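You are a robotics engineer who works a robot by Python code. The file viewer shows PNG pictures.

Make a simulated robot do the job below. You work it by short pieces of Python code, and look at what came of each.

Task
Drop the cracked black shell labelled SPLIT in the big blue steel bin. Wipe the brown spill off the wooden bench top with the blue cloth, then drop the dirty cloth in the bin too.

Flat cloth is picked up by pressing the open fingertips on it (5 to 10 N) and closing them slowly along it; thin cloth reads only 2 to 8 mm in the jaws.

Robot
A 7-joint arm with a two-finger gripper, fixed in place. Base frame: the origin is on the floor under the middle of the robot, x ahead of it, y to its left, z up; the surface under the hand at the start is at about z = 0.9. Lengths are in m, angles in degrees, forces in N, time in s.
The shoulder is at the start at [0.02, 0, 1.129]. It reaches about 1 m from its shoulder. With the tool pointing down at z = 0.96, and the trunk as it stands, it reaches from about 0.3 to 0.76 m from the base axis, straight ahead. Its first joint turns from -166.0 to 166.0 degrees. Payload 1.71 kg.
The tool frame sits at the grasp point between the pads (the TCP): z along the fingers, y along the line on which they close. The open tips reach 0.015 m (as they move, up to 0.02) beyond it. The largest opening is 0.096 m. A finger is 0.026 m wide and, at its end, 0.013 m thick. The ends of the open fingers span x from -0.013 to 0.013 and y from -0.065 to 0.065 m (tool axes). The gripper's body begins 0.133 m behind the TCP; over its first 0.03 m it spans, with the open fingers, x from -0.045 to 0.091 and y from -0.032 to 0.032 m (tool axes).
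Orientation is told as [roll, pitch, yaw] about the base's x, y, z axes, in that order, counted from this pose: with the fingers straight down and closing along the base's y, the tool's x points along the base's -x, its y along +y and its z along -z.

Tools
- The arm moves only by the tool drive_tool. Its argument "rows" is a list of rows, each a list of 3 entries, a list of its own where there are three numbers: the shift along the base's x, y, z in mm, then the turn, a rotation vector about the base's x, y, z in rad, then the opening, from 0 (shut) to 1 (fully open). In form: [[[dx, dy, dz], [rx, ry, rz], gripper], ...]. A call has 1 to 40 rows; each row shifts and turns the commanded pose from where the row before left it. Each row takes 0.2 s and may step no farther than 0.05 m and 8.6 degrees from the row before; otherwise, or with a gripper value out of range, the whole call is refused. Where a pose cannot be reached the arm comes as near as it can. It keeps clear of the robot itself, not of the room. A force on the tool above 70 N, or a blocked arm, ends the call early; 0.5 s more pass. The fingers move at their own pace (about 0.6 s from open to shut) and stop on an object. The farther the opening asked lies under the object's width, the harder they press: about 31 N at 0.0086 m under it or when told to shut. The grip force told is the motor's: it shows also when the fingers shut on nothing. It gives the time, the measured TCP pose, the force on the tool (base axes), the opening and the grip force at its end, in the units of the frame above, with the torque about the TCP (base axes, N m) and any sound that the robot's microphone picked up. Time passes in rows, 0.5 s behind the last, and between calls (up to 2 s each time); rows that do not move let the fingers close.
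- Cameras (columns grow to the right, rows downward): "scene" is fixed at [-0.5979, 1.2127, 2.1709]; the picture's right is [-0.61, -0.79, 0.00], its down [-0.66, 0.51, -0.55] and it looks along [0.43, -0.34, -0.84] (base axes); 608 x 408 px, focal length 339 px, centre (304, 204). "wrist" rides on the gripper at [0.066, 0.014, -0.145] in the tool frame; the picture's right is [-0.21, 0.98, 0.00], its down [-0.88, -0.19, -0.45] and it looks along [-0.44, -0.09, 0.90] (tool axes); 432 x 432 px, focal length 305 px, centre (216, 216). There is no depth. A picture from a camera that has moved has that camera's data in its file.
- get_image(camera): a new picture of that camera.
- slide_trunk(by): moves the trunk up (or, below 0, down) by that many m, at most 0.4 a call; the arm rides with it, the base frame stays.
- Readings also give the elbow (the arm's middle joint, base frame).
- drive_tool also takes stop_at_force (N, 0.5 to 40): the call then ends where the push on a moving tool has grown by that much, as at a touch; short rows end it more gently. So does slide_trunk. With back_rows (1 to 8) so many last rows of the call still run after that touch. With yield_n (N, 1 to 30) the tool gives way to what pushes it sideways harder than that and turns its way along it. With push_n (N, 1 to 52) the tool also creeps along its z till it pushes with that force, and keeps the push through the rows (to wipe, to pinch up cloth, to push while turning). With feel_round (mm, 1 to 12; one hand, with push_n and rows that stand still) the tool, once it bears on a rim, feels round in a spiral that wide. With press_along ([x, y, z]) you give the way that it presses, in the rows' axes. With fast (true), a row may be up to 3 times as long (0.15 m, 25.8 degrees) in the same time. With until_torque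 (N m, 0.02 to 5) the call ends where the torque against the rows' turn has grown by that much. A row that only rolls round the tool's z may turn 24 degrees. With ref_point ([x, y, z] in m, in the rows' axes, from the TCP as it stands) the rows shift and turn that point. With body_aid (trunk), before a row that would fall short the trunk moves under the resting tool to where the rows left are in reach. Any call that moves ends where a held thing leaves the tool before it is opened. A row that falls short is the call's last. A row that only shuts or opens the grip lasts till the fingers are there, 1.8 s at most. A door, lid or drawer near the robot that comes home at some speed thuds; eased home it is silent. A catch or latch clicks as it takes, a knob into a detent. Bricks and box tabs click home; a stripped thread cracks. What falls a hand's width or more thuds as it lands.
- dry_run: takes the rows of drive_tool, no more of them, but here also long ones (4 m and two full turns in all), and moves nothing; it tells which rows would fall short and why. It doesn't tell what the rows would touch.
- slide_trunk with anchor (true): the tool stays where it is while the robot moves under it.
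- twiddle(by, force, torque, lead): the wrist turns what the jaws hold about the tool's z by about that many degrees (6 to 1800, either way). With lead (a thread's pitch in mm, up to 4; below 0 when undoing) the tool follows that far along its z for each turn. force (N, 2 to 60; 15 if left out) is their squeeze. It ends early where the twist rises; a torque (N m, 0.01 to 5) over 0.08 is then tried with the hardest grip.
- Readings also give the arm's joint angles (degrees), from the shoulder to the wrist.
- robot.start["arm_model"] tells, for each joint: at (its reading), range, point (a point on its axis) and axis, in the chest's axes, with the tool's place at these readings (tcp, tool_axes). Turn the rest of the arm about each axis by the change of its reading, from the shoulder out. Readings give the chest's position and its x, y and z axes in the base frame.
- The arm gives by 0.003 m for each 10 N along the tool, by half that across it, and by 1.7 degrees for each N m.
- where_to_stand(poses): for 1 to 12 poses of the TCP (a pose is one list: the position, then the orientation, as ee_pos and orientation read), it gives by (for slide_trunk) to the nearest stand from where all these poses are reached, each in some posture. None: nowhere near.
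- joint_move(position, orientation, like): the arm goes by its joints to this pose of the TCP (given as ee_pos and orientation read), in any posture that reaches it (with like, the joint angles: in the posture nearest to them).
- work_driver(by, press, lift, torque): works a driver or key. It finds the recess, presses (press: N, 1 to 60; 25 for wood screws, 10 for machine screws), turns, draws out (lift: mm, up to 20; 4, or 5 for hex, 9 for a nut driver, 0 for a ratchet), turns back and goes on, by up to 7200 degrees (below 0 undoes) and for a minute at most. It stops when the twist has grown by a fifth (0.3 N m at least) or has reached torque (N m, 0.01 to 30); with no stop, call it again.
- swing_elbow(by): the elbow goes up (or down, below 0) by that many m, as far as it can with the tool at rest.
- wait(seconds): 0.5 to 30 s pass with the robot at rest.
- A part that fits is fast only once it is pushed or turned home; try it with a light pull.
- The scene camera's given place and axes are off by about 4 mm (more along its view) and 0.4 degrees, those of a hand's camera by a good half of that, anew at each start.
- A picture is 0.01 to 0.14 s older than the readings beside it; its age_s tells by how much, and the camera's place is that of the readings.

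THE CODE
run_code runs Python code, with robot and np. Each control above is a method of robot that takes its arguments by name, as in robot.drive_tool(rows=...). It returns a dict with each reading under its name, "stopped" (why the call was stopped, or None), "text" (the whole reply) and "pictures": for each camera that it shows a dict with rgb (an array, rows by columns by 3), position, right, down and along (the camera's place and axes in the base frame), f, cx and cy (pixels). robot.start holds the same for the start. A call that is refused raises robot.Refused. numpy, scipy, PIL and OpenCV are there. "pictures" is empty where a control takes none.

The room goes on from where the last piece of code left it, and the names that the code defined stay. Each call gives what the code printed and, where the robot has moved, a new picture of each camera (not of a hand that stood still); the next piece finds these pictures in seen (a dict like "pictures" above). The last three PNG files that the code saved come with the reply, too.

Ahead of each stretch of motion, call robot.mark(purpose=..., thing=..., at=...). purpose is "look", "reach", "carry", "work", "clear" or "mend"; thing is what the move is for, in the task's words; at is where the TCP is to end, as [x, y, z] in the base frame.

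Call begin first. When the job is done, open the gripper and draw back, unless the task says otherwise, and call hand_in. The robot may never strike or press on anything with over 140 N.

Request:
begin()

```text
The code runs in /workdir/runs/start0.
clock: 0.0
ee_pos: [0.4638, 0.2345, 1.1531]
orientation: [0.0, 0.1, 0.1]
wrist_force: [0.0, -0.5, -1.3]
wrist_torque: [-0.01, -0.01, -0.01]
gripper_width: 0.0957
grasp_force: 0.0
joint angles: [-27.9, 16.8, 1.6, 94.4, -0.9, 68.0, 29.7]
elbow: [0.1555, 0.0735, 1.5036]
trunk travel left (down, up): [-0.208, 0.177]
chest position: [0.0188, 0.0, 1.1291]
chest axes: [[0.9999, 0.0004, -0.0166], [-0.0004, 1.0, 0.0], [0.0166, 0.0, 0.9999]]
at 0 s; pictures: scene, wrist
```

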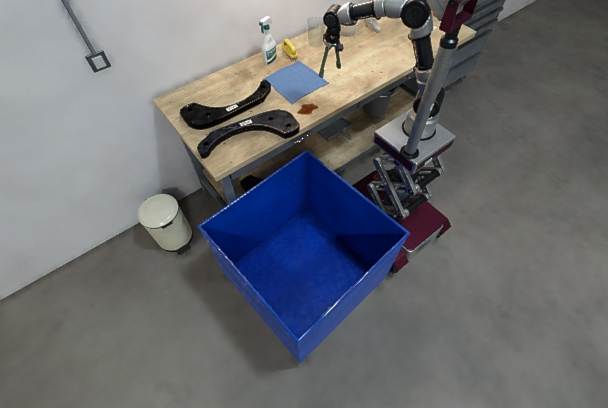

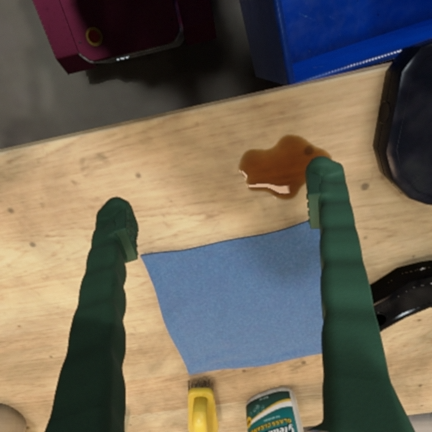

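```python
from PIL import Image
import cv2
print({k:v for k,v in robot.start.items() if k not in ('pictures',)})
P=robot.start['pictures']
for c in P:
    print(c,{k:v for k,v in P[c].items() if k!='rgb'})
def crop(p,box,s,name):
    im=Image.fromarray(np.asarray(p['rgb']).astype(np.uint8)).crop(box)
    im=im.resize((im.width*s,im.height*s),Image.BICUBIC); im.save(name)
crop(P['scene'],(160,50,350,180),6,'a.png')
crop(P['scene'],(140,0,500,380),3,'b.png')
```

```text
{'stopped': None, 'text': 'clock: 0.0\nee_pos: [0.4638, 0.2345, 1.1531]\norientation: [0.0, 0.1, 0.1]\nwrist_force: [0.0, -0.5, -1.3]\nwrist_torque: [-0.01, -0.01, -0.01]\ngripper_width: 0.0957\ngrasp_force: 0.0\njoint angles: [-27.9, 16.8, 1.6, 94.4, -0.9, 68.0, 29.7]\nelbow: [0.1555, 0.0735, 1.5036]\ntrunk travel left (down, up): [-0.208, 0.177]\nchest position: [0.0188, 0.0, 1.1291]\nchest axes: [[0.9999, 0.0004, -0.0166], [-0.0004, 1.0, 0.0], [0.0166, 0.0, 0.9999]]', 'clock': 0.0, 'ee_pos': [0.4638, 0.2345, 1.1531], 'orientation': [0.0, 0.1, 0.1], 'wrist_force': [0.0, -0.5, -1.3], 'wrist_torque': [-0.01, -0.01, -0.01], 'gripper_width': 0.0957, 'grasp_force': 0.0, 'joint angles': [-27.9, 16.8, 1.6, 94.4, -0.9, 68.0, 29.7], 'elbow': [0.1555, 0.0735, 1.5036], 'trunk travel left (down, up)': [-0.208, 0.177], 'chest position': [0.0188, 0.0, 1.1291], 'chest axes': [[0.9999, 0.0004, -0.0166], [-0.0004, 1.0, 0.0], [0.0166, 0.0, 0.9999]], 'arm_model': {'at': [-27.87, 16.79, 1.58, 94.38, -0.93, 68.04, 29.68], 'range': [[-164.0, 164.0], [-84.0, 118.0], [-147.0, 147.0], [2.0, 147.0], [-164.0, 164.0], [-115.0, 115.0], [-172.0, 172.0]], 'point': [[0.0041, 0.0, -0.1689], [0.0012, 0.0, 0.0005], [0.0302, 0.0163, 0.1166], [0.1299, 0.0725, 0.3769], [0.2298, 0.1287, 0.3755], [0.4172, 0.2343, 0.2958], [0.4195, 0.2344, 0.2259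]], 'axis': [[0.0166, 0.0, -0.9999], [-0.4674, 0.884, -0.0077], [0.2394, 0.135, 0.9615], [-0.4907, 0.8713, -0.0001], [0.8171, 0.4601, -0.3475], [-0.4956, 0.8684, -0.0153], [0.0323, 0.0008, -0.9995]], 'slides': [False, False, False, False, False, False, False], 'tcp': [0.4255, 0.2345, 0.039], 'tool_axes': [[-0.9995, -0.0008, -0.0323], [-0.0008, 1.0, 0.0007], [0.0323, 0.0008, -0.9995]]}}
scene {'position': array([-0.5979,  1.2127,  2.1709]), 'right': array([-0.6146, -0.7888,  0.    ]), 'down': array([-0.6606,  0.5147, -0.5466]), 'along': array([ 0.4312, -0.3359, -0.8374]), 'f': 339.3, 'cx': 304.0, 'cy': 204.0, 'age_s': 0.073}
wrist {'position': array([0.3957, 0.248 , 1.2979]), 'right': array([2.046e-01, 9.788e-01, 2.000e-04]), 'down': array([ 0.8766, -0.1834,  0.4449]), 'along': array([ 0.4356, -0.091 , -0.8956]), 'f': 304.9, 'cx': 216.0, 'cy': 216.0, 'age_s': 0.072}
at 0 s; pictures: a.png, b.png
```

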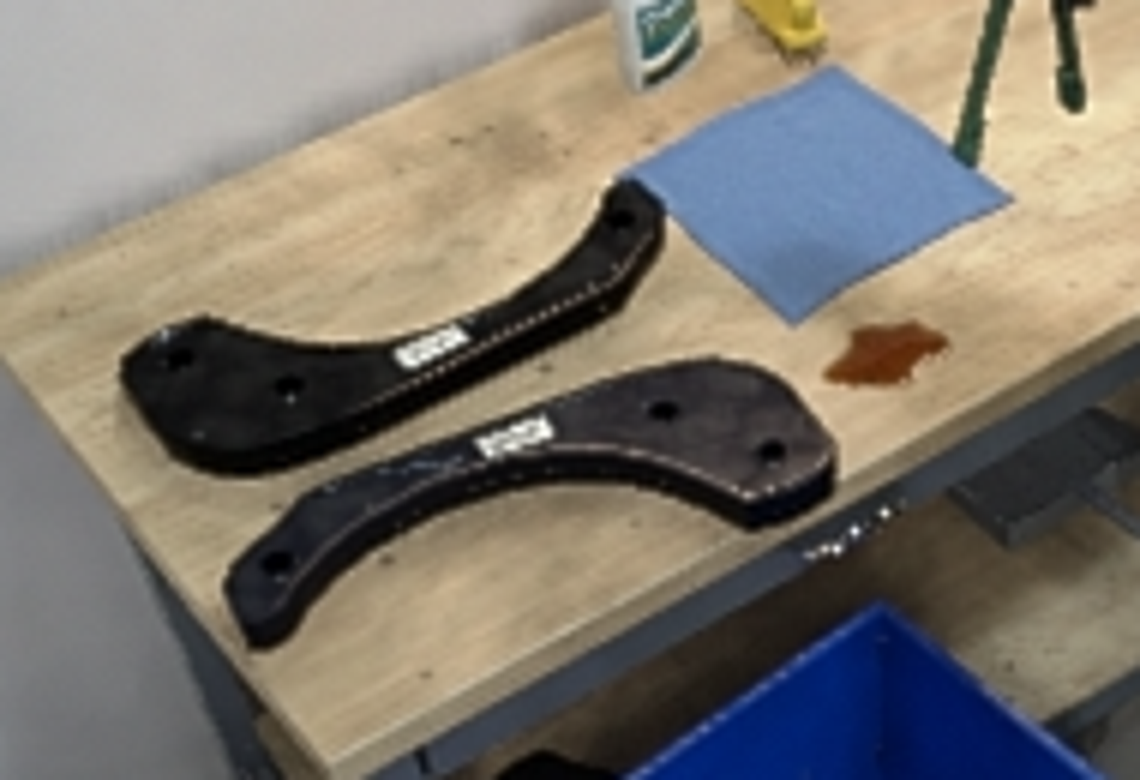

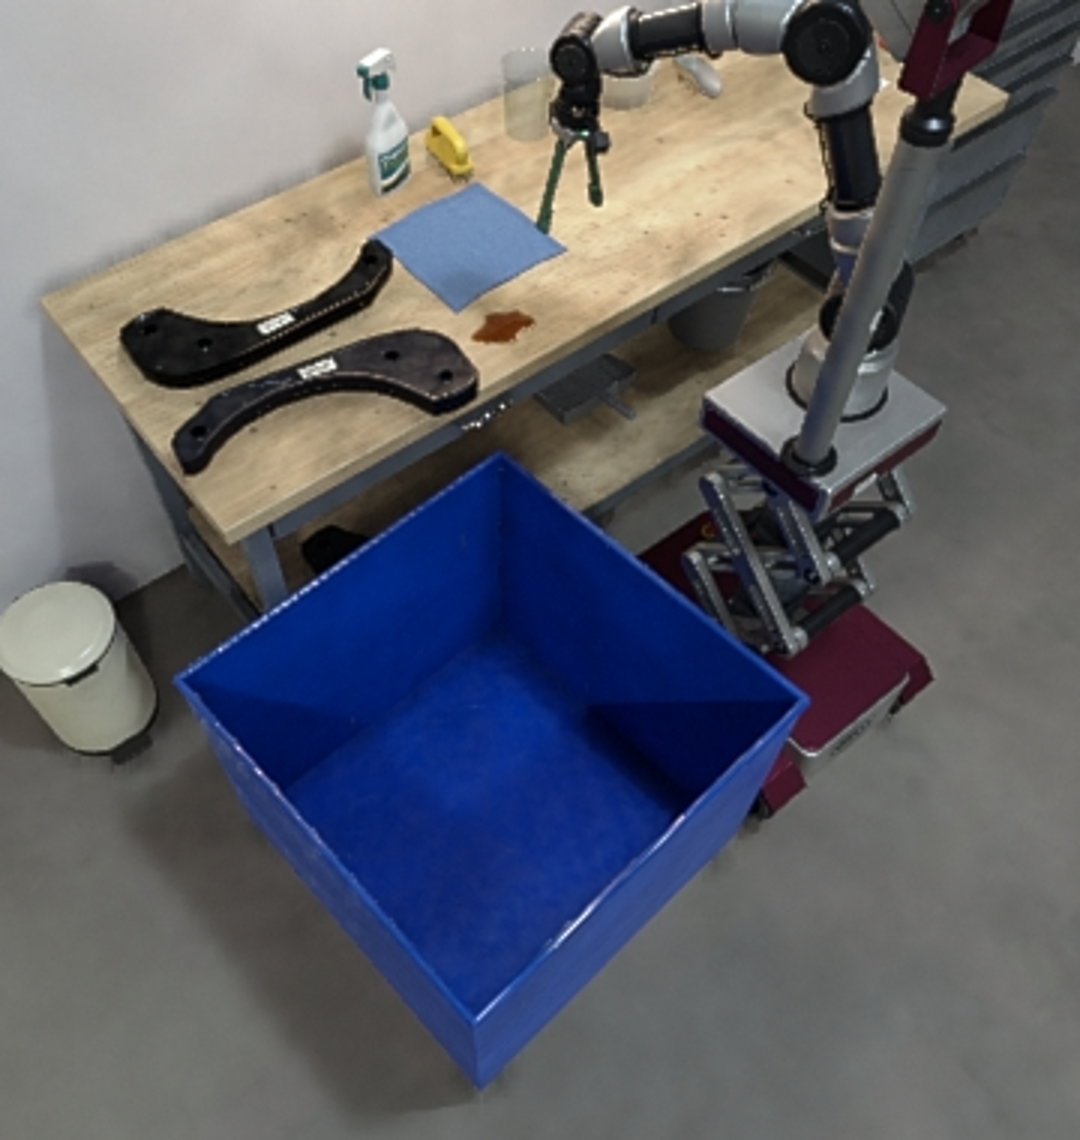

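```python
def ray(p,u,v):
    d=np.array(p['along'])+np.array(p['right'])*(u-p['cx'])/p['f']+np.array(p['down'])*(v-p['cy'])/p['f']
    return np.array(p['position']),d/np.linalg.norm(d)
def bp(p,u,v,z):
    o,d=ray(p,u,v); return o+d*(z-o[2])/d[2]
def proj(p,X):
    X=np.asarray(X,float)-np.array(p['position'])
    zc=X@np.array(p['along'])
    return np.stack([p['cx']+p['f']*(X@np.array(p['right']))/zc,p['cy']+p['f']*(X@np.array(p['down']))/zc],-1)
def tri(obs):
    A=np.zeros((3,3));b=np.zeros(3)
    for p,u,v in obs:
        o,d=ray(p,u,v);M=np.eye(3)-np.outer(d,d);A+=M;b+=M@o
    X=np.linalg.solve(A,b)
    return X,[np.round(proj(p,X)-[u,v],1) for p,u,v in obs]
def ortho(p,z,xr,yr,res,name,step=0.05):
    # image up = +x, image left = +y
    xs=np.arange(xr[1],xr[0],-res);ys=np.arange(yr[1],yr[0],-res)
    Xg,Yg=np.meshgrid(xs,ys,indexing='ij')
    uv=proj(p,np.stack([Xg,Yg,np.full_like(Xg,z)],-1)).astype(np.float32)-0.5
    im=cv2.remap(np.asarray(p['rgb']).astype(np.uint8),uv[...,0],uv[...,1],cv2.INTER_CUBIC)
    im=np.ascontiguousarray(im); ov=im.copy()
    for x in np.arange(np.ceil(xr[0]/step)*step,xr[1],step):
        r=int(round((xr[1]-x)/res));cv2.line(ov,(0,r),(im.shape[1],r),(0,255,0),1)
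    for y in np.arange(np.ceil(yr[0]/step)*step,yr[1],step):
        c=int(round((yr[1]-y)/res));cv2.line(ov,(c,0),(c,im.shape[0]),(0,255,0),1)
    im=cv2.addWeighted(im,0.75,ov,0.25,0)
    for x in np.arange(np.ceil(xr[0]/step)*step,xr[1],step):
        r=int(round((xr[1]-x)/res));cv2.putText(im,'%.2f'%x,(0,r),0,0.4,(255,0,0),1)
    for y in np.arange(np.ceil(yr[0]/step)*step,yr[1],step):
        c=int(round((yr[1]-y)/res));cv2.putText(im,'%.2f'%y,(c-12,12),0,0.4,(255,0,0),1)
    Image.fromarray(im).save(name)
r=robot.get_image(camera='scene'); print(r.keys())
ims=[robot.get_image(camera='scene')['pictures']['scene']['rgb'].astype(float) for i in range(8)]
S0=dict(P['scene']);S0['rgb']=np.mean(ims,0)
W0=P['wrist']
crop(S0,(200,90,290,150),12,'a.png')
print(tri([(S0,160+1013/6,50+199/6),(W0,141,255)]))
print(tri([(S0,160+835/6,50+63/6),(W0,190,374)]))
ortho(S0,0.9,(0.25,1.0),(0.0,1.1),0.001,'b.png')
ortho(W0,0.9,(0.25,1.0),(0.0,1.1),0.001,'c.png')
for z in (0.6,0.7,0.75,0.8):
    print(z,[np.round(bp(S0,140+u/3,v/3,z),3) for u,v in [(500,452),(808,700),(476,1022),(175,680)]])
print(tri([(S0,140+500/3,452/3),(W0,288,67)]))
```

```text
dict_keys(['stopped', 'text', 'taken', 'pictures'])
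(array([0.62299587, 0.08270357, 0.91077776]), [array([-0.4, -0.2]), array([-1.3, -1.1])])
(array([0.88106481, 0.09802066, 0.92622546]), [array([-0.1, -0.2]), array([ 0. , -0.8])])
0.6 [array([0.51 , 0.328, 0.6  ]), array([-0.272,  0.26 ,  0.6  ]), array([-0.338,  1.04 ,  0.6  ]), array([0.442, 1.112, 0.6  ])]
0.7 [array([0.44 , 0.385, 0.7  ]), array([-0.293,  0.321,  0.7  ]), array([-0.355,  1.051,  0.7  ]), array([0.376, 1.119, 0.7  ])]
0.75 [array([0.405, 0.413, 0.75 ]), array([-0.304,  0.351,  0.75 ]), array([-0.363,  1.057,  0.75 ]), array([0.343, 1.122, 0.75 ])]
0.8 [array([0.369, 0.441, 0.8  ]), array([-0.314,  0.382,  0.8  ]), array([-0.371,  1.062,  0.8  ]), array([0.31 , 1.125, 0.8  ])]
(array([0.43294733, 0.378351  , 0.69796071]), [array([1.6, 0.4]), array([4. , 3.7])])
at 0 s; pictures: a.png, b.png, c.png
```

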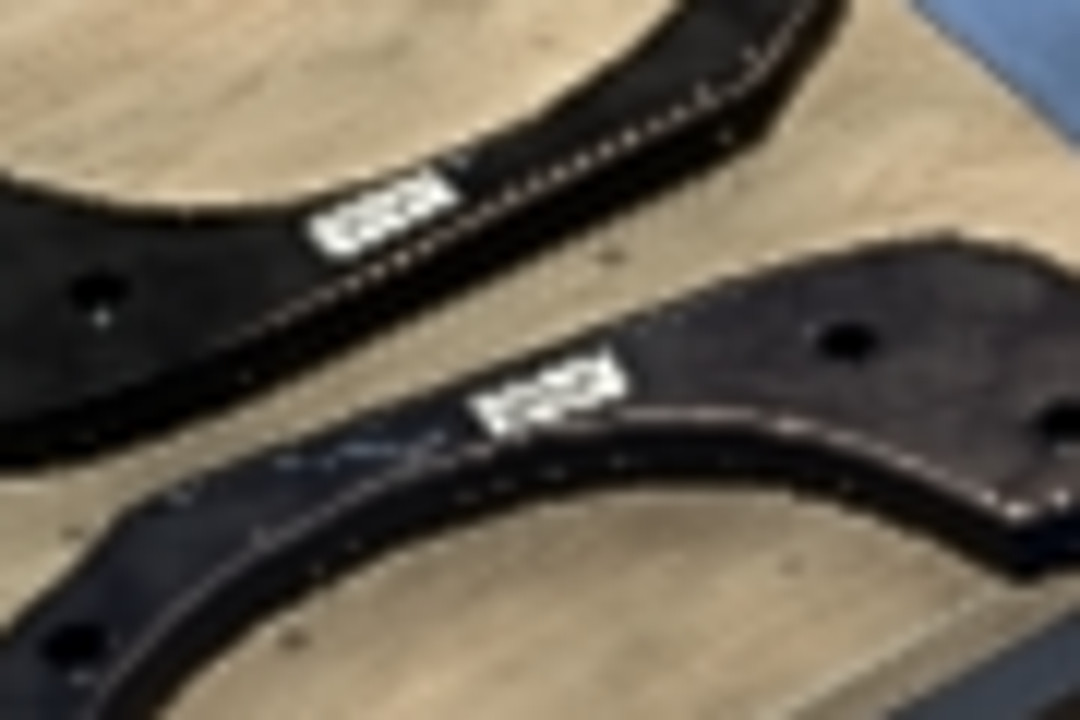

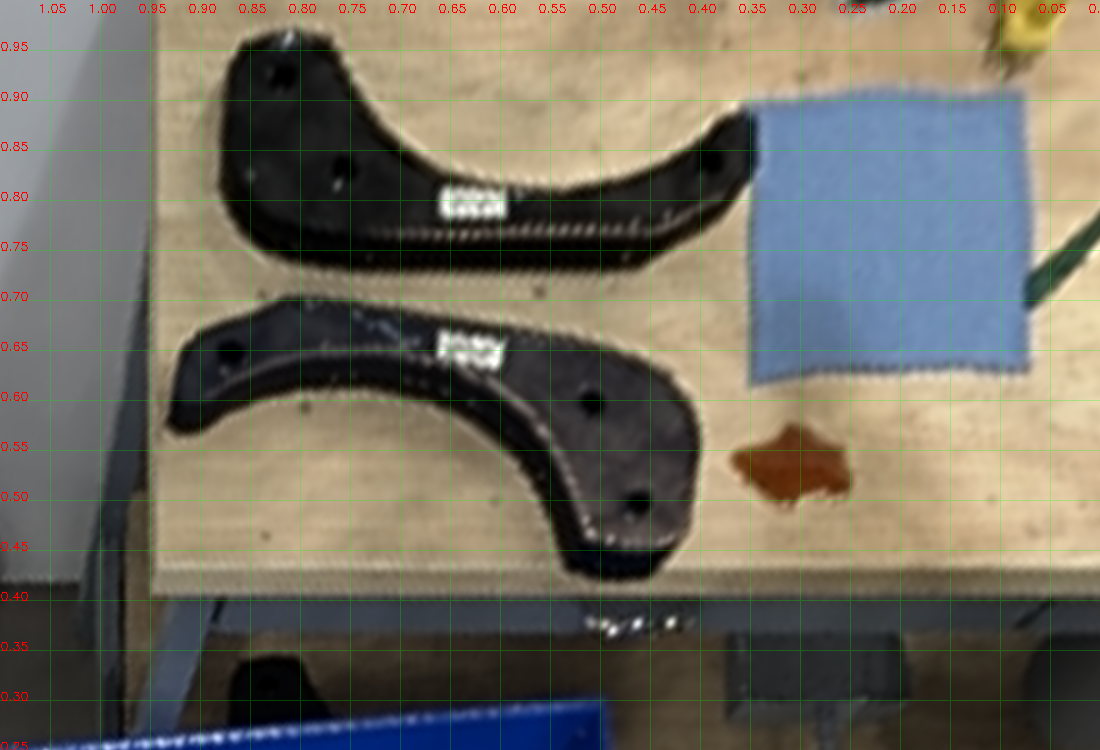

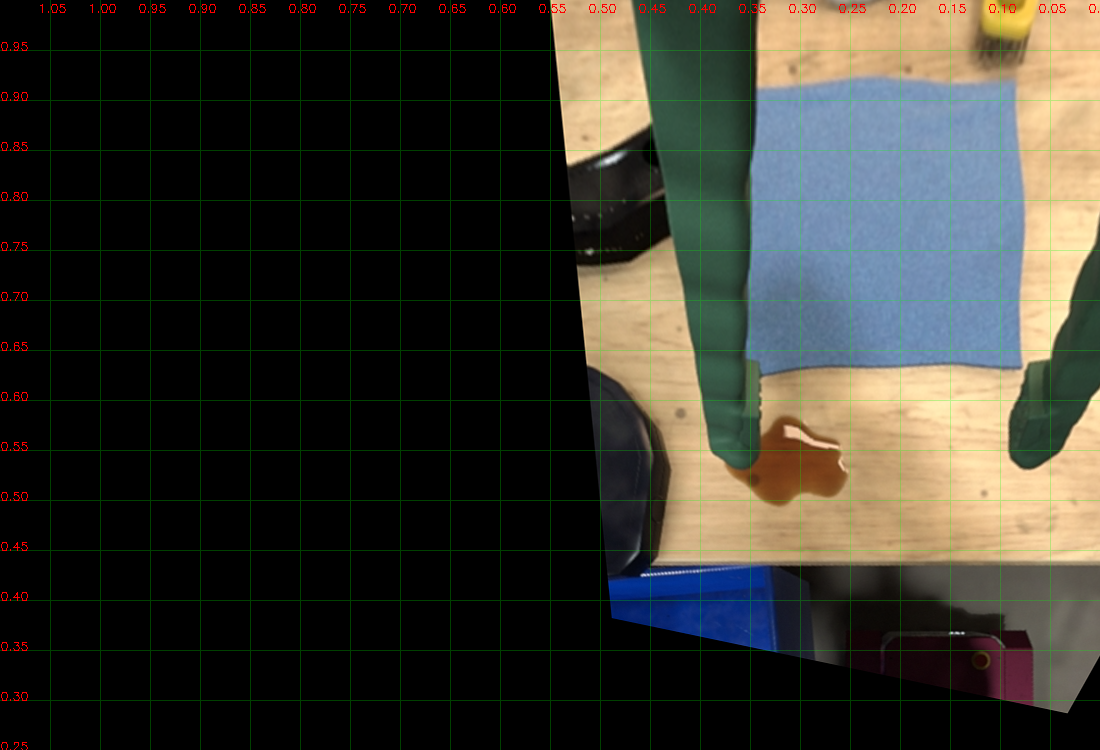

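```python
ortho(S0,0.94,(0.35,0.85),(0.35,1.0),0.0006,'a.png')
from scipy.spatial.transform import Rotation as R, Slerp
print(robot.where_to_stand(poses=[[0.61,0.63,1.08,0,0,80],[0.61,0.63,0.92,0,0,80],[0.05,0.70,1.05,0,0,90],[0.05,0.7,0.8,0,0,90],[0.76,0.21,0.91,0,0,0]]))
print(robot.where_to_stand(poses=[[0.61,0.63,1.08,0,0,80],[0.61,0.63,0.92,0,0,80]]))
print(robot.where_to_stand(poses=[[0.61,0.63,0.92,0,0,80]]))
print(robot.where_to_stand(poses=[[0.61,0.63,1.0,0,0,80],[0.61,0.63,0.92,0,0,80]]))
```

```text
{'stopped': None, 'text': 'by: None', 'by': None, 'pictures': {}}
{'stopped': None, 'text': 'by: None', 'by': None, 'pictures': {}}
{'stopped': None, 'text': 'by: None', 'by': None, 'pictures': {}}
{'stopped': None, 'text': 'by: None', 'by': None, 'pictures': {}}
at 0 s; pictures: scene, wrist, a.png
```

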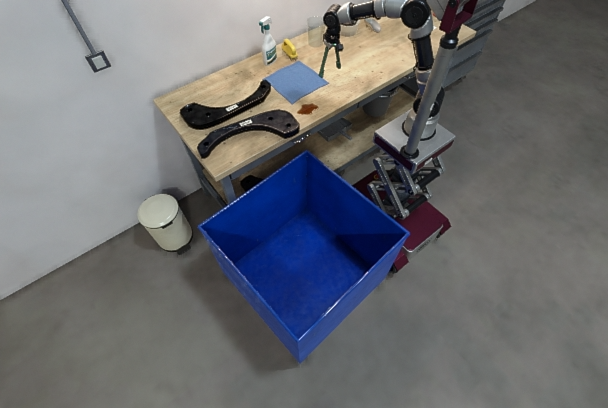

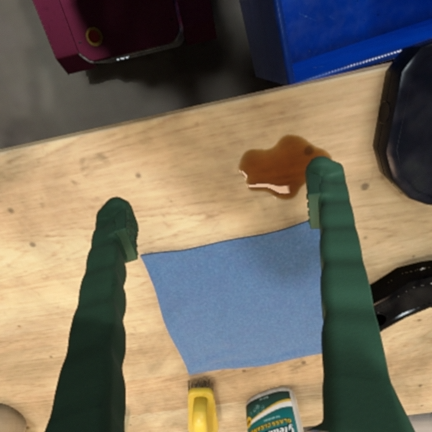

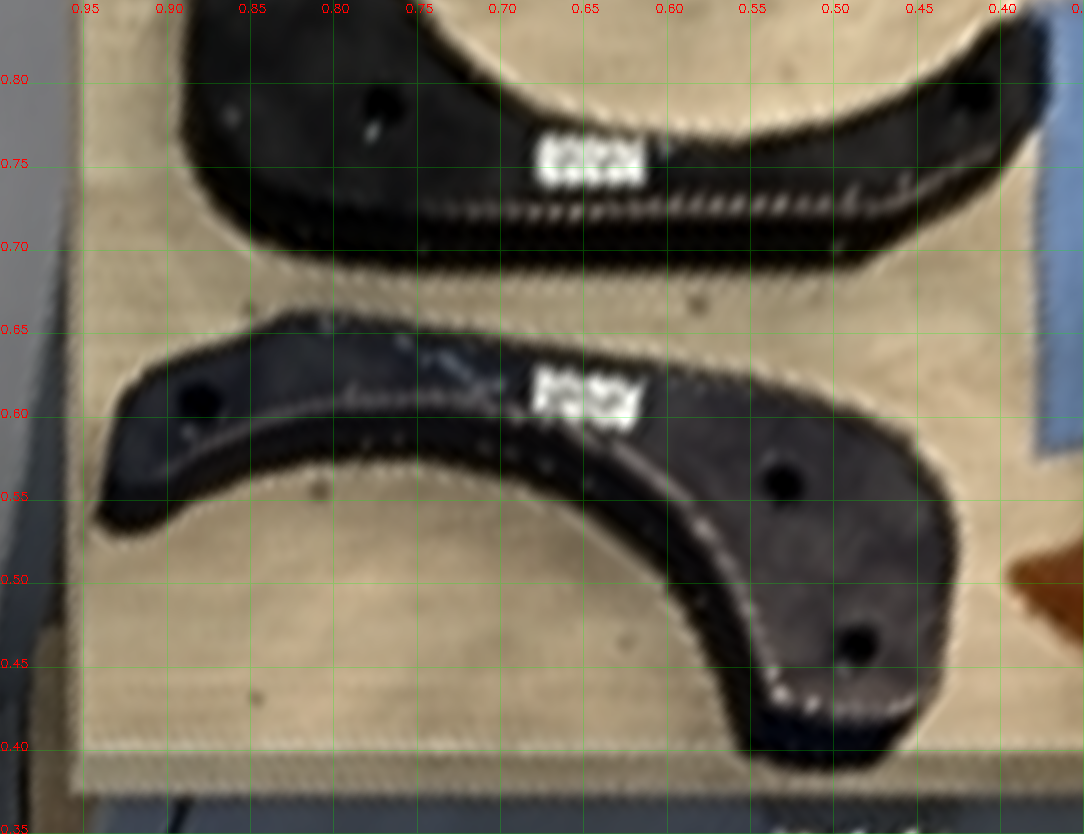

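```python
poly=np.array([(100,500),(115,405),(150,368),(290,315),(350,313),(560,345),(760,378),(850,405),(915,443),(950,490),(958,550),(940,690),(890,715),(820,712),(780,695),(750,610),(725,555),(690,505),(625,455),(560,425),(480,400),(400,397),(320,405),(250,428),(185,460),(140,500)],float)
pw=np.c_[0.85-poly[:,1]*0.0006,1.0-poly[:,0]*0.0006]
m=cv2.moments(pw.astype(np.float32)*1000);print('area',m['m00']/1e6,'com',m['m10']/m['m00'],m['m01']/m['m00'])
seg=np.roll(pw,-1,0)-pw;L=np.linalg.norm(seg,axis=1);print('perim com',((pw+seg/2)*L[:,None]).sum(0)/L.sum(),L.sum())
AM=robot.start['arm_model']
R0=np.diag([-1.,1,-1])
def ori2R(o): return R.from_euler('xyz',o,degrees=True).as_matrix()@R0
def R2ori(M): return R.from_matrix(M@R0.T).as_euler('xyz',degrees=True)
CH=np.array(robot.start['chest position']);CA=np.array(robot.start['chest axes']).T
def fk(q,dz=0,all=False):
    Rt=np.eye(3);t=np.zeros(3);pts=[]
    for i in range(7):
        a=np.array(AM['axis'][i]);a/=np.linalg.norm(a);p=np.array(AM['point'][i])
        pts.append(CH+[0,0,dz]+CA@(Rt@p+t))
        Ri=R.from_rotvec(a*np.radians(q[i]-AM['at'][i])).as_matrix()
        t=t+Rt@(p-Ri@p);Rt=Rt@Ri
    pos=CH+[0,0,dz]+CA@(Rt@np.array(AM['tcp'])+t);M=CA@Rt@np.array(AM['tool_axes']).T
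    return (pos,M,np.array(pts)) if all else (pos,M)
print(fk(AM['at'],all=True))
from scipy.optimize import least_squares
lo,hi=np.array(AM['range']).T
def ik(pos,M,q0,dz=0):
    def f(q):
        p,Mq=fk(q,dz)
        return np.r_[(p-pos)*1000,R.from_matrix(Mq@M.T).as_rotvec()*300,(q-q0)*0.01]
    s=least_squares(f,np.clip(q0,lo+.1,hi-.1),bounds=(lo,hi));return s.x,np.linalg.norm(s.fun[:6])
def graspR(az,tilt,camtop=True):
    u=np.array([np.cos(np.radians(az)),np.sin(np.radians(az)),0]);t=np.radians(tilt)
    z=np.sin(t)*u+[0,0,-np.cos(t)];x=np.cos(t)*u+[0,0,np.sin(t)]
    if not camtop:x=-x
    return np.c_[x,np.cross(z,x),z]
for top in (True,False):
  for tilt in (25,30,35,40,45,50):
    M=graspR(70,tilt,top);g=np.array([0.605,0.635,0.925])
    q,e=ik(g,M,np.array([-45,50,0,40,0,50,150 if top else -30.]))
    print(top,tilt,np.round(R2ori(M),1),np.round(q),round(e,1),robot.where_to_stand(poses=[list(g)+list(R2ori(M))])['by'])
```

```text
area 0.04384619567871094 com 565.4912821123369 619.5827471393915
perim com [0.57545156 0.66424784] 1.3360357712623
(array([0.44481105, 0.2346702 , 1.1610328 ]), array([[-9.9993591e-01, -1.1883000e-03,  1.5704750e-02],
       [-1.1998000e-03,  9.9999968e-01,  8.1292000e-04],
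       [-1.5705070e-02,  7.1321000e-04, -9.9993623e-01]]), array([[2.00958500e-02, 1.64000000e-06, 9.60148830e-01],
       [2.00081800e-02, 4.80000000e-07, 1.12958003e+00],
       [5.09260200e-02, 1.63120800e-02, 1.24518702e+00],
       [1.54914550e-01, 7.25519600e-02, 1.50380597e+00],
       [2.54758840e-01, 1.28791920e-01, 1.50074777e+00],
       [4.40774840e-01, 2.34466880e-01, 1.41794490e+00],
       [4.41914230e-01, 2.34567800e-01, 1.34801371e+00]]))
True 25 [   0.   25. -110.] [-45.  83.  -4.  12.  16.  61. 150.] 16.3 None
True 30 [   0.   30. -110.] [-43.  83.   6.  12.   9.  58. 149.] 2.1 None
True 35 [   0.   35. -110.] [-40.  74.  11.  35.   9.  41. 145.] 0.0 None
True 40 [   0.   40. -110.] [-37.  71.  16.  45.  10.  31. 140.] 0.0 None
True 45 [   0.   45. -110.] [-32.  70.  23.  52.   8.  22. 136.] 0.0 0.0
True 50 [   0.   50. -110.] [-27.  71.  32.  57.   4.  14. 134.] 0.0 0.0
False 25 [ -0. -25.  70.] [-44.  83.  -1.  12.  13.  61. -29.] 16.3 None
False 30 [ -0. -30.  70.] [-43.  83.   6.  12.   9.  58. -31.] 2.2 None
False 35 [  0. -35.  70.] [-40.  74.  11.  35.   9.  41. -35.] 0.0 None
False 40 [  0. -40.  70.] [-37.  71.  16.  45.  10.  31. -40.] 0.0 None
False 45 [ -0. -45.  70.] [-32.  70.  23.  52.   8.  22. -44.] 0.0 0.0
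False 50 [  0. -50.  70.] [-27.  71.  32.  57.   4.  14. -46.] 0.0 0.0
at 0 s; pictures: scene, wrist
```

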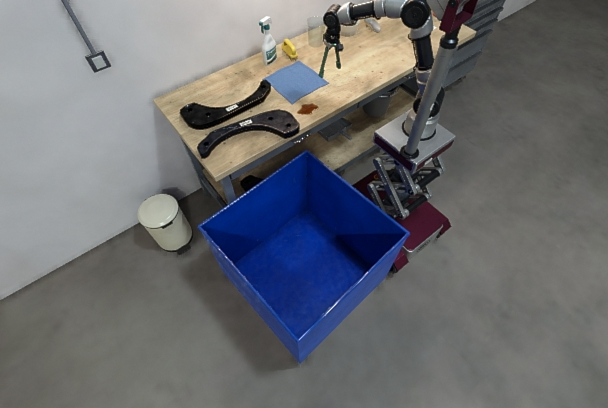

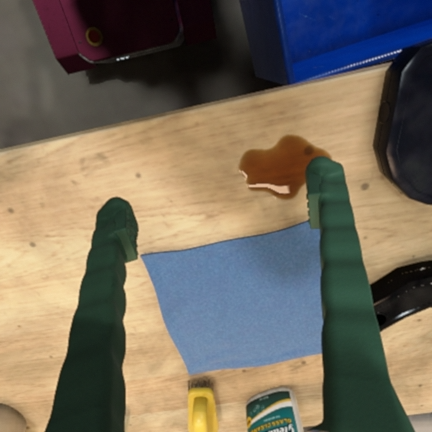

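```python
CH=CH+np.array([0.0188,0,0]);CA=CA@CA
print(fk(AM['at'])[0])
cmd={'p':np.array(robot.start['ee_pos']),'M':ori2R(robot.start['orientation']),'g':1.0}
from scipy.interpolate import PchipInterpolator
def plan(wps,vmax=0.04,wmax=7.0,start=None,ease=True):
    # wps: list of (pos, M, grip); smooth path through them with eased ends
    st=start or cmd
    ps=[np.array(st['p'])]+[np.array(w[0],float) for w in wps];Ms=[st['M']]+[w[1] for w in wps];gs=[st['g']]+[w[2] for w in wps]
    d=[max(np.linalg.norm(ps[i+1]-ps[i])/vmax,np.degrees(R.from_matrix(Ms[i+1]@Ms[i].T).magnitude())/wmax,0.3) for i in range(len(wps))]
    s=np.r_[0,np.cumsum(d)];pf=PchipInterpolator(s,np.array(ps));sl=Slerp(s,R.from_matrix(Ms))
    n=int(np.ceil(s[-1]))+(2 if ease else 0)
    while True:
        w=np.ones(n)
        if ease: w=np.minimum(1,np.minimum(np.arange(1,n+1),np.arange(n,0,-1))/3)
        t=np.clip(np.r_[0,np.cumsum(w)]/w.sum()*s[-1],0,s[-1])
        pp=pf(t);RR=sl(t);gg=np.interp(t,s,gs)
        rows=[[[float(v) for v in (pp[i+1]-pp[i])*1000],[float(v) for v in (RR[i+1]*RR[i].inv()).as_rotvec()],float(gg[i+1])] for i in range(n)]
        if all(np.linalg.norm(r[0])<49.5 and np.linalg.norm(r[1])<0.148 for r in rows):break
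        n+=1
    return rows,{'p':ps[-1],'M':Ms[-1],'g':gs[-1]}
def go(wps,vmax=0.04,wmax=7.0,ease=True,**kw):
    global cmd,last
    rows,end=plan(wps,vmax,wmax,ease=ease)
    last=robot.drive_tool(rows=rows,**kw);print(last['text'])
    cmd=end
    if last['stopped'] or kw: cmd={'p':np.array(last['ee_pos']),'M':ori2R(last['orientation']),'g':end['g']}
    return last
g=np.array([0.605,0.619,0.928]);u=np.array([np.cos(np.radians(70)),np.sin(np.radians(70)),0])
for tilt in (34,37,40,43):
    M=graspR(70,tilt)
    rows,_=plan([(g-0.03*u+[0,0,0.10],M,1),(g+[0,0,0.05],M,1),(g,M,1)])
    print(tilt,len(rows),robot.dry_run(rows=rows)['text'],robot.where_to_stand(poses=[list(g)+list(R2ori(M))])['by'])
```

```text
[0.46400467 0.2348406  1.15395782]
34 21 every row is in reach None
37 22 every row is in reach None
40 22 every row is in reach 0.0
43 22 every row is in reach 0.0
at 0 s; pictures: scene, wrist
```

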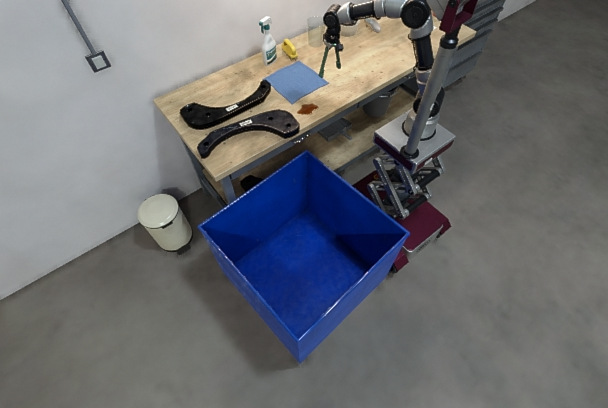

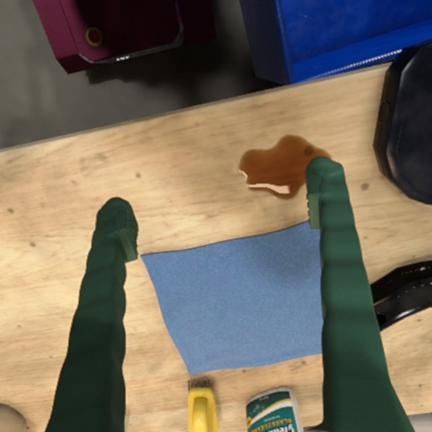

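```python
Mg=graspR(70,40)
pre=g-0.02*u+[0,0,0.095]
robot.mark(purpose='reach',thing='cracked black shell labelled SPLIT',at=[float(v) for v in g])
go([(pre,Mg,1)])
W1=robot.get_image(camera='wrist')['pictures']['wrist']
crop(W1,(0,0,432,432),2,'a.png')
ortho(W1,0.94,(0.35,0.85),(0.35,1.0),0.0006,'b.png')
```

```text
clock: 5.0
ee_pos: [0.5965, 0.5999, 1.0235]
orientation: [-0.3, 39.6, -110.3]
wrist_force: [-0.5, 0.0, -0.1]
wrist_torque: [-0.01, 0.06, -0.02]
gripper_width: 0.0957
grasp_force: 0.0
joint angles: [-45.1, 54.0, -7.7, 60.9, 42.4, 35.3, 123.6]
elbow: [0.27, 0.2446, 1.3349]
joints allow a turn about the tool's z of: [50.0, -350.0]
trunk travel left (down, up): [-0.208, 0.177]
chest position: [0.019, 0.0, 1.1292]
chest axes: [[0.9999, 0.0002, -0.0166], [-0.0002, 1.0, -0.0001], [0.0166, 0.0001, 0.9999]]
at 5 s; pictures: scene, wrist, a.png, b.png
```

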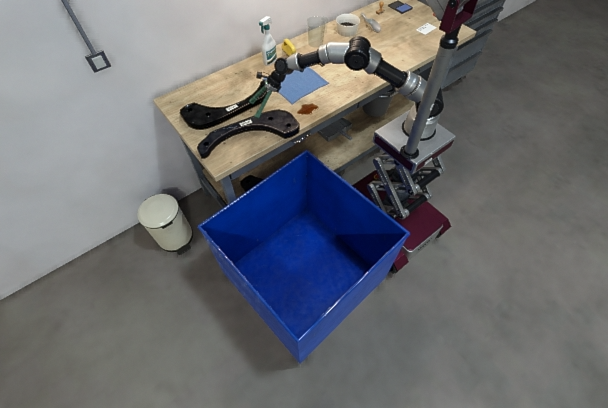

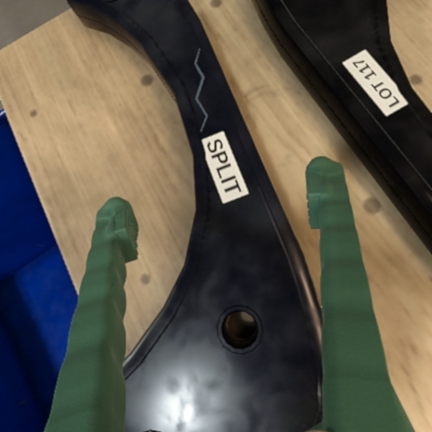

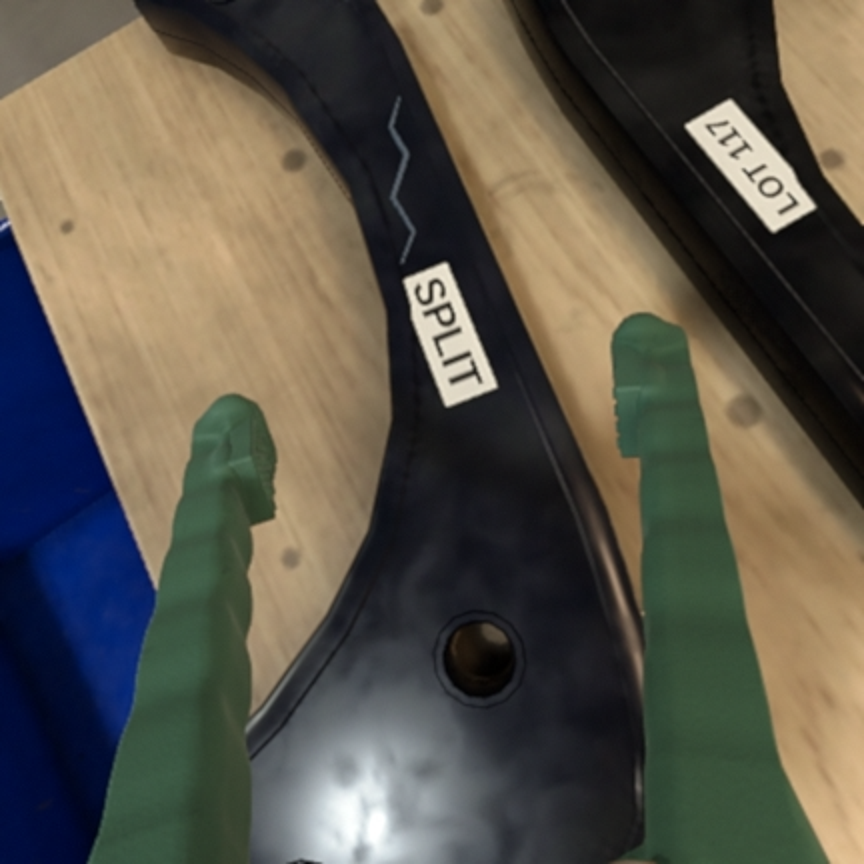

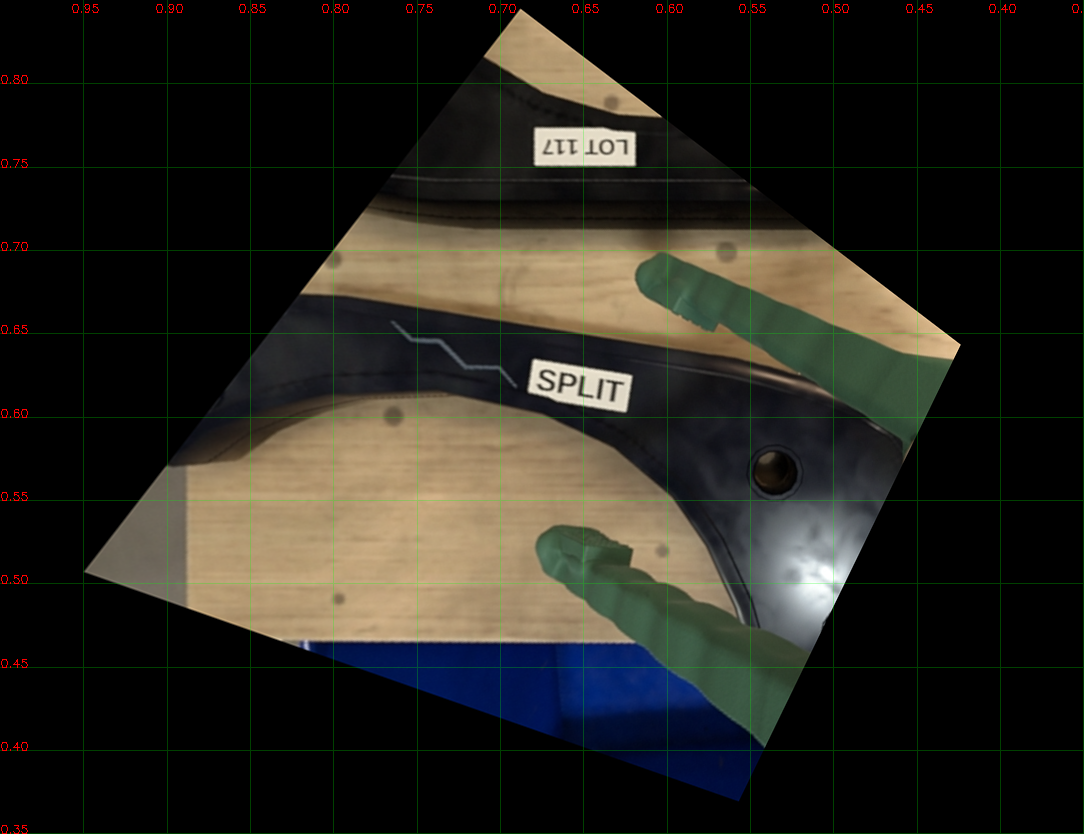

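```python
for (uu,vv),X in [((294,160),(0.593,0.795,0.9)),((743,410),(0.708,0.561,0.9)),((67,227),(0.464,0.834,0.9)),((291,557),(0.5,0.606,0.9)),((480,657),(0.560,0.530,0.94)),((450,335),(0.611,0.648,0.94)),((751,166),(0.754,0.645,0.94))]:
    s=proj(S0,X);print(tri([(S0,s[0],s[1]),(W1,uu/2,vv/2)]))
print(W1['position'])
```

```text
(array([0.59856902, 0.79636107, 0.89933963]), [array([-0.8, -0.4]), array([-0.8,  4.1])])
(array([0.71285782, 0.56340487, 0.89980587]), [array([-0.9, -0.3]), array([-1.3,  5.2])])
(array([0.4700573 , 0.83566837, 0.89781715]), [array([-0.9, -0.3]), array([-0.4,  3.9])])
(array([0.50436661, 0.60831362, 0.89748053]), [array([-0.8,  0.1]), array([-0.2,  4.4])])
(array([0.56494315, 0.53164664, 0.93605968]), [array([-0.7,  0.2]), array([0.5, 5.6])])
(array([0.61730433, 0.64877609, 0.93745172]), [array([-0.7, -0.2]), array([-0.9,  4.4])])
(array([0.7566669 , 0.64594607, 0.94174983]), [array([-0.5, -0.5]), array([-2.5,  3.9])])
[0.5952 0.5557 1.1767]
at 5 s; pictures: none, as the robot has not moved
```

```python
g=np.array([0.617,0.637,0.922]);Mg=graspR(72,41)
robot.mark(purpose='reach',thing='cracked black shell labelled SPLIT',at=[float(v) for v in g])
wps=[(g+[-0.001,-0.003,0.04],Mg,1),(g,Mg,1)]
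print(robot.dry_run(rows=plan(wps,vmax=0.025)[0])['text'])
go(wps,vmax=0.025)
W2=robot.get_image(camera='wrist')['pictures']['wrist']
crop(W2,(0,0,432,432),2,'a.png')
```

```text
every row is in reach
clock: 7.5
ee_pos: [0.6149, 0.6363, 0.9205]
orientation: [0.0, 40.6, -108.2]
wrist_force: [-0.7, 0.0, -0.6]
wrist_torque: [-0.03, 0.02, 0.05]
gripper_width: 0.0957
grasp_force: 0.0
joint angles: [-44.2, 68.8, -5.2, 47.3, 43.2, 33.2, 121.4]
elbow: [0.3031, 0.2662, 1.2391]
joints allow a turn about the tool's z of: [50.0, -330.0]
trunk travel left (down, up): [-0.208, 0.177]
chest position: [0.0191, 0.0001, 1.1291]
chest axes: [[0.9999, 0.0002, -0.0167], [-0.0002, 1.0, -0.0001], [0.0167, 0.0001, 0.9999]]
at 8 s; pictures: scene, wrist, a.png
```

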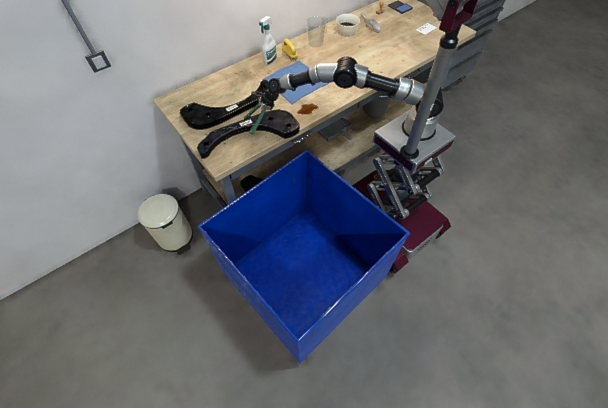

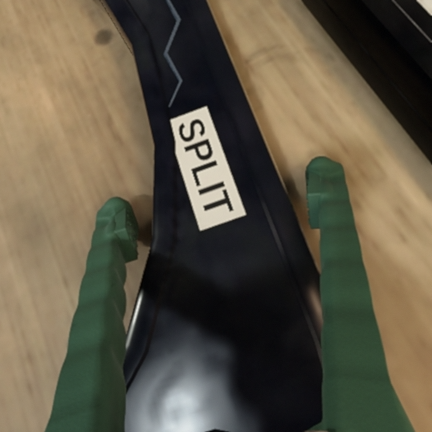

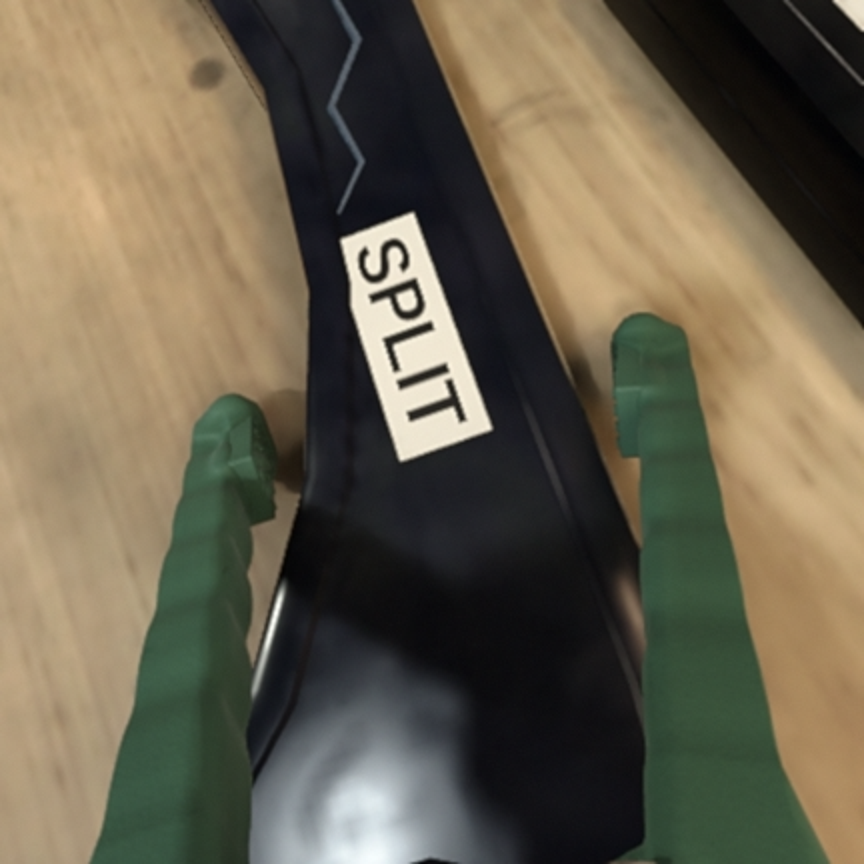

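```python
Z=[0,0,0]
r=robot.drive_tool(rows=[[Z,Z,0.7],[Z,Z,0.0]]);print(r['text']);cmd['g']=0
if 0.04<r['gripper_width']<0.08:
    robot.mark(purpose='carry',thing='cracked black shell labelled SPLIT',at=[0.05,0.70,0.80])
    go([(g+[-0.01,-0.005,0.06],Mg,0)],vmax=0.025)
```

```text
clock: 9.2
ee_pos: [0.6151, 0.6364, 0.9208]
orientation: [0.1, 40.6, -108.1]
wrist_force: [0.2, -0.7, 1.6]
mean force: [0.07, 0.05, 0.36]
wrist_torque: [0.03, 0.12, 0.16]
gripper_width: 0.0853
grasp_force: 30.6
joint angles: [-44.2, 68.9, -5.3, 47.0, 43.1, 33.5, 121.3]
elbow: [0.3012, 0.2661, 1.2384]
joints allow a turn about the tool's z of: [50.0, -330.0]
trunk travel left (down, up): [-0.208, 0.177]
chest position: [0.019, 0.0, 1.1291]
chest axes: [[0.9999, 0.0001, -0.0167], [-0.0001, 1.0, 0.0], [0.0167, 0.0, 0.9999]]
at 9 s; pictures: scene, wrist
```

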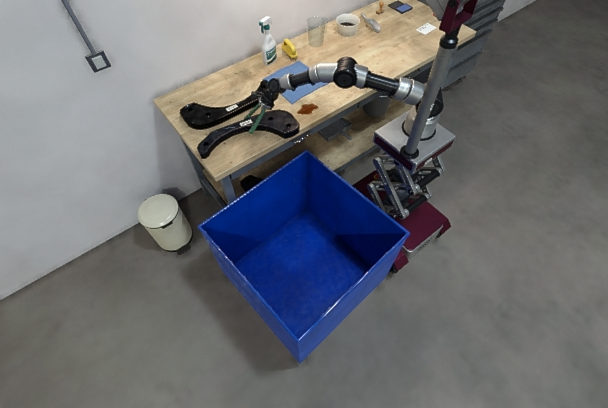

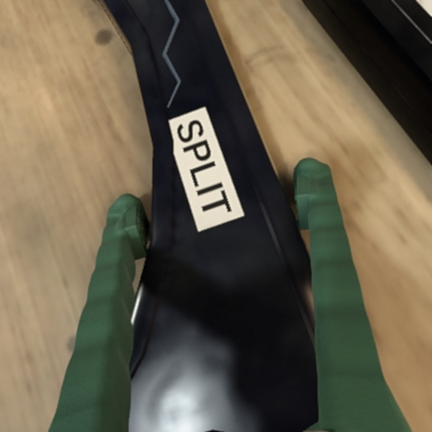

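```python
def avg(cam,n=5):
    ps=[robot.get_image(camera=cam)['pictures'][cam] for i in range(n)]
    p=dict(ps[-1]);p['rgb']=np.mean([q['rgb'].astype(float) for q in ps],0);return p
W3=avg('wrist');Wb=dict(W3);Wb['rgb']=255*(W3['rgb']/255)**0.55
crop(Wb,(80,130,360,380),4,'a.png')
ortho(Wb,0.925,(0.52,0.72),(0.54,0.74),0.00022,'b.png',step=0.01)
for a,b in [((404,280),(340,238)),((446,263),(414,212)),((497,388),(492,429)),((448,406),(401,461))]:
    print(tri([(W1,a[0]/2,a[1]/2),(W2,b[0]/2,b[1]/2)]))
print('knot',tri([(W1,147,80),(W2,207/2,74/2)]))
print('vertex',tri([(W1,393/2,415/2),(W2,305/2,488/2)]),tri([(W1,388/2,315/2),(W2,309/2,295/2)]))
Wc=dict(W1);Wc['rgb']=255*(W1['rgb']/255)**0.55
ortho(Wc,0.925,(0.52,0.72),(0.54,0.74),0.00022,'c.png',step=0.01)
```

```text
(array([0.61513193, 0.68254327, 0.94115774]), [array([ 0., -0.]), array([-0.1,  0. ])])
(array([0.63471437, 0.68112008, 0.93809677]), [array([ 0.1, -0.1]), array([-0.2,  0.1])])
(array([0.62570284, 0.62357444, 0.93034351]), [array([-0., -0.]), array([0., 0.])])
(array([0.60373134, 0.62366558, 0.94377892]), [array([-0.1, -0.1]), array([0.1, 0.1])])
knot (array([0.60130945, 0.80161711, 0.89775421]), [array([-0.1,  0.2]), array([ 0.2, -0.4])])
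vertex (array([0.58356459, 0.62782607, 0.95158334]), [array([1.2, 1.4]), array([-2.1, -2.7])]) (array([0.60176211, 0.6720646 , 0.9416788 ]), [array([ 0.1, -0.2]), array([-0.1,  0.3])])
at 9 s; pictures: a.png, b.png, c.png
```

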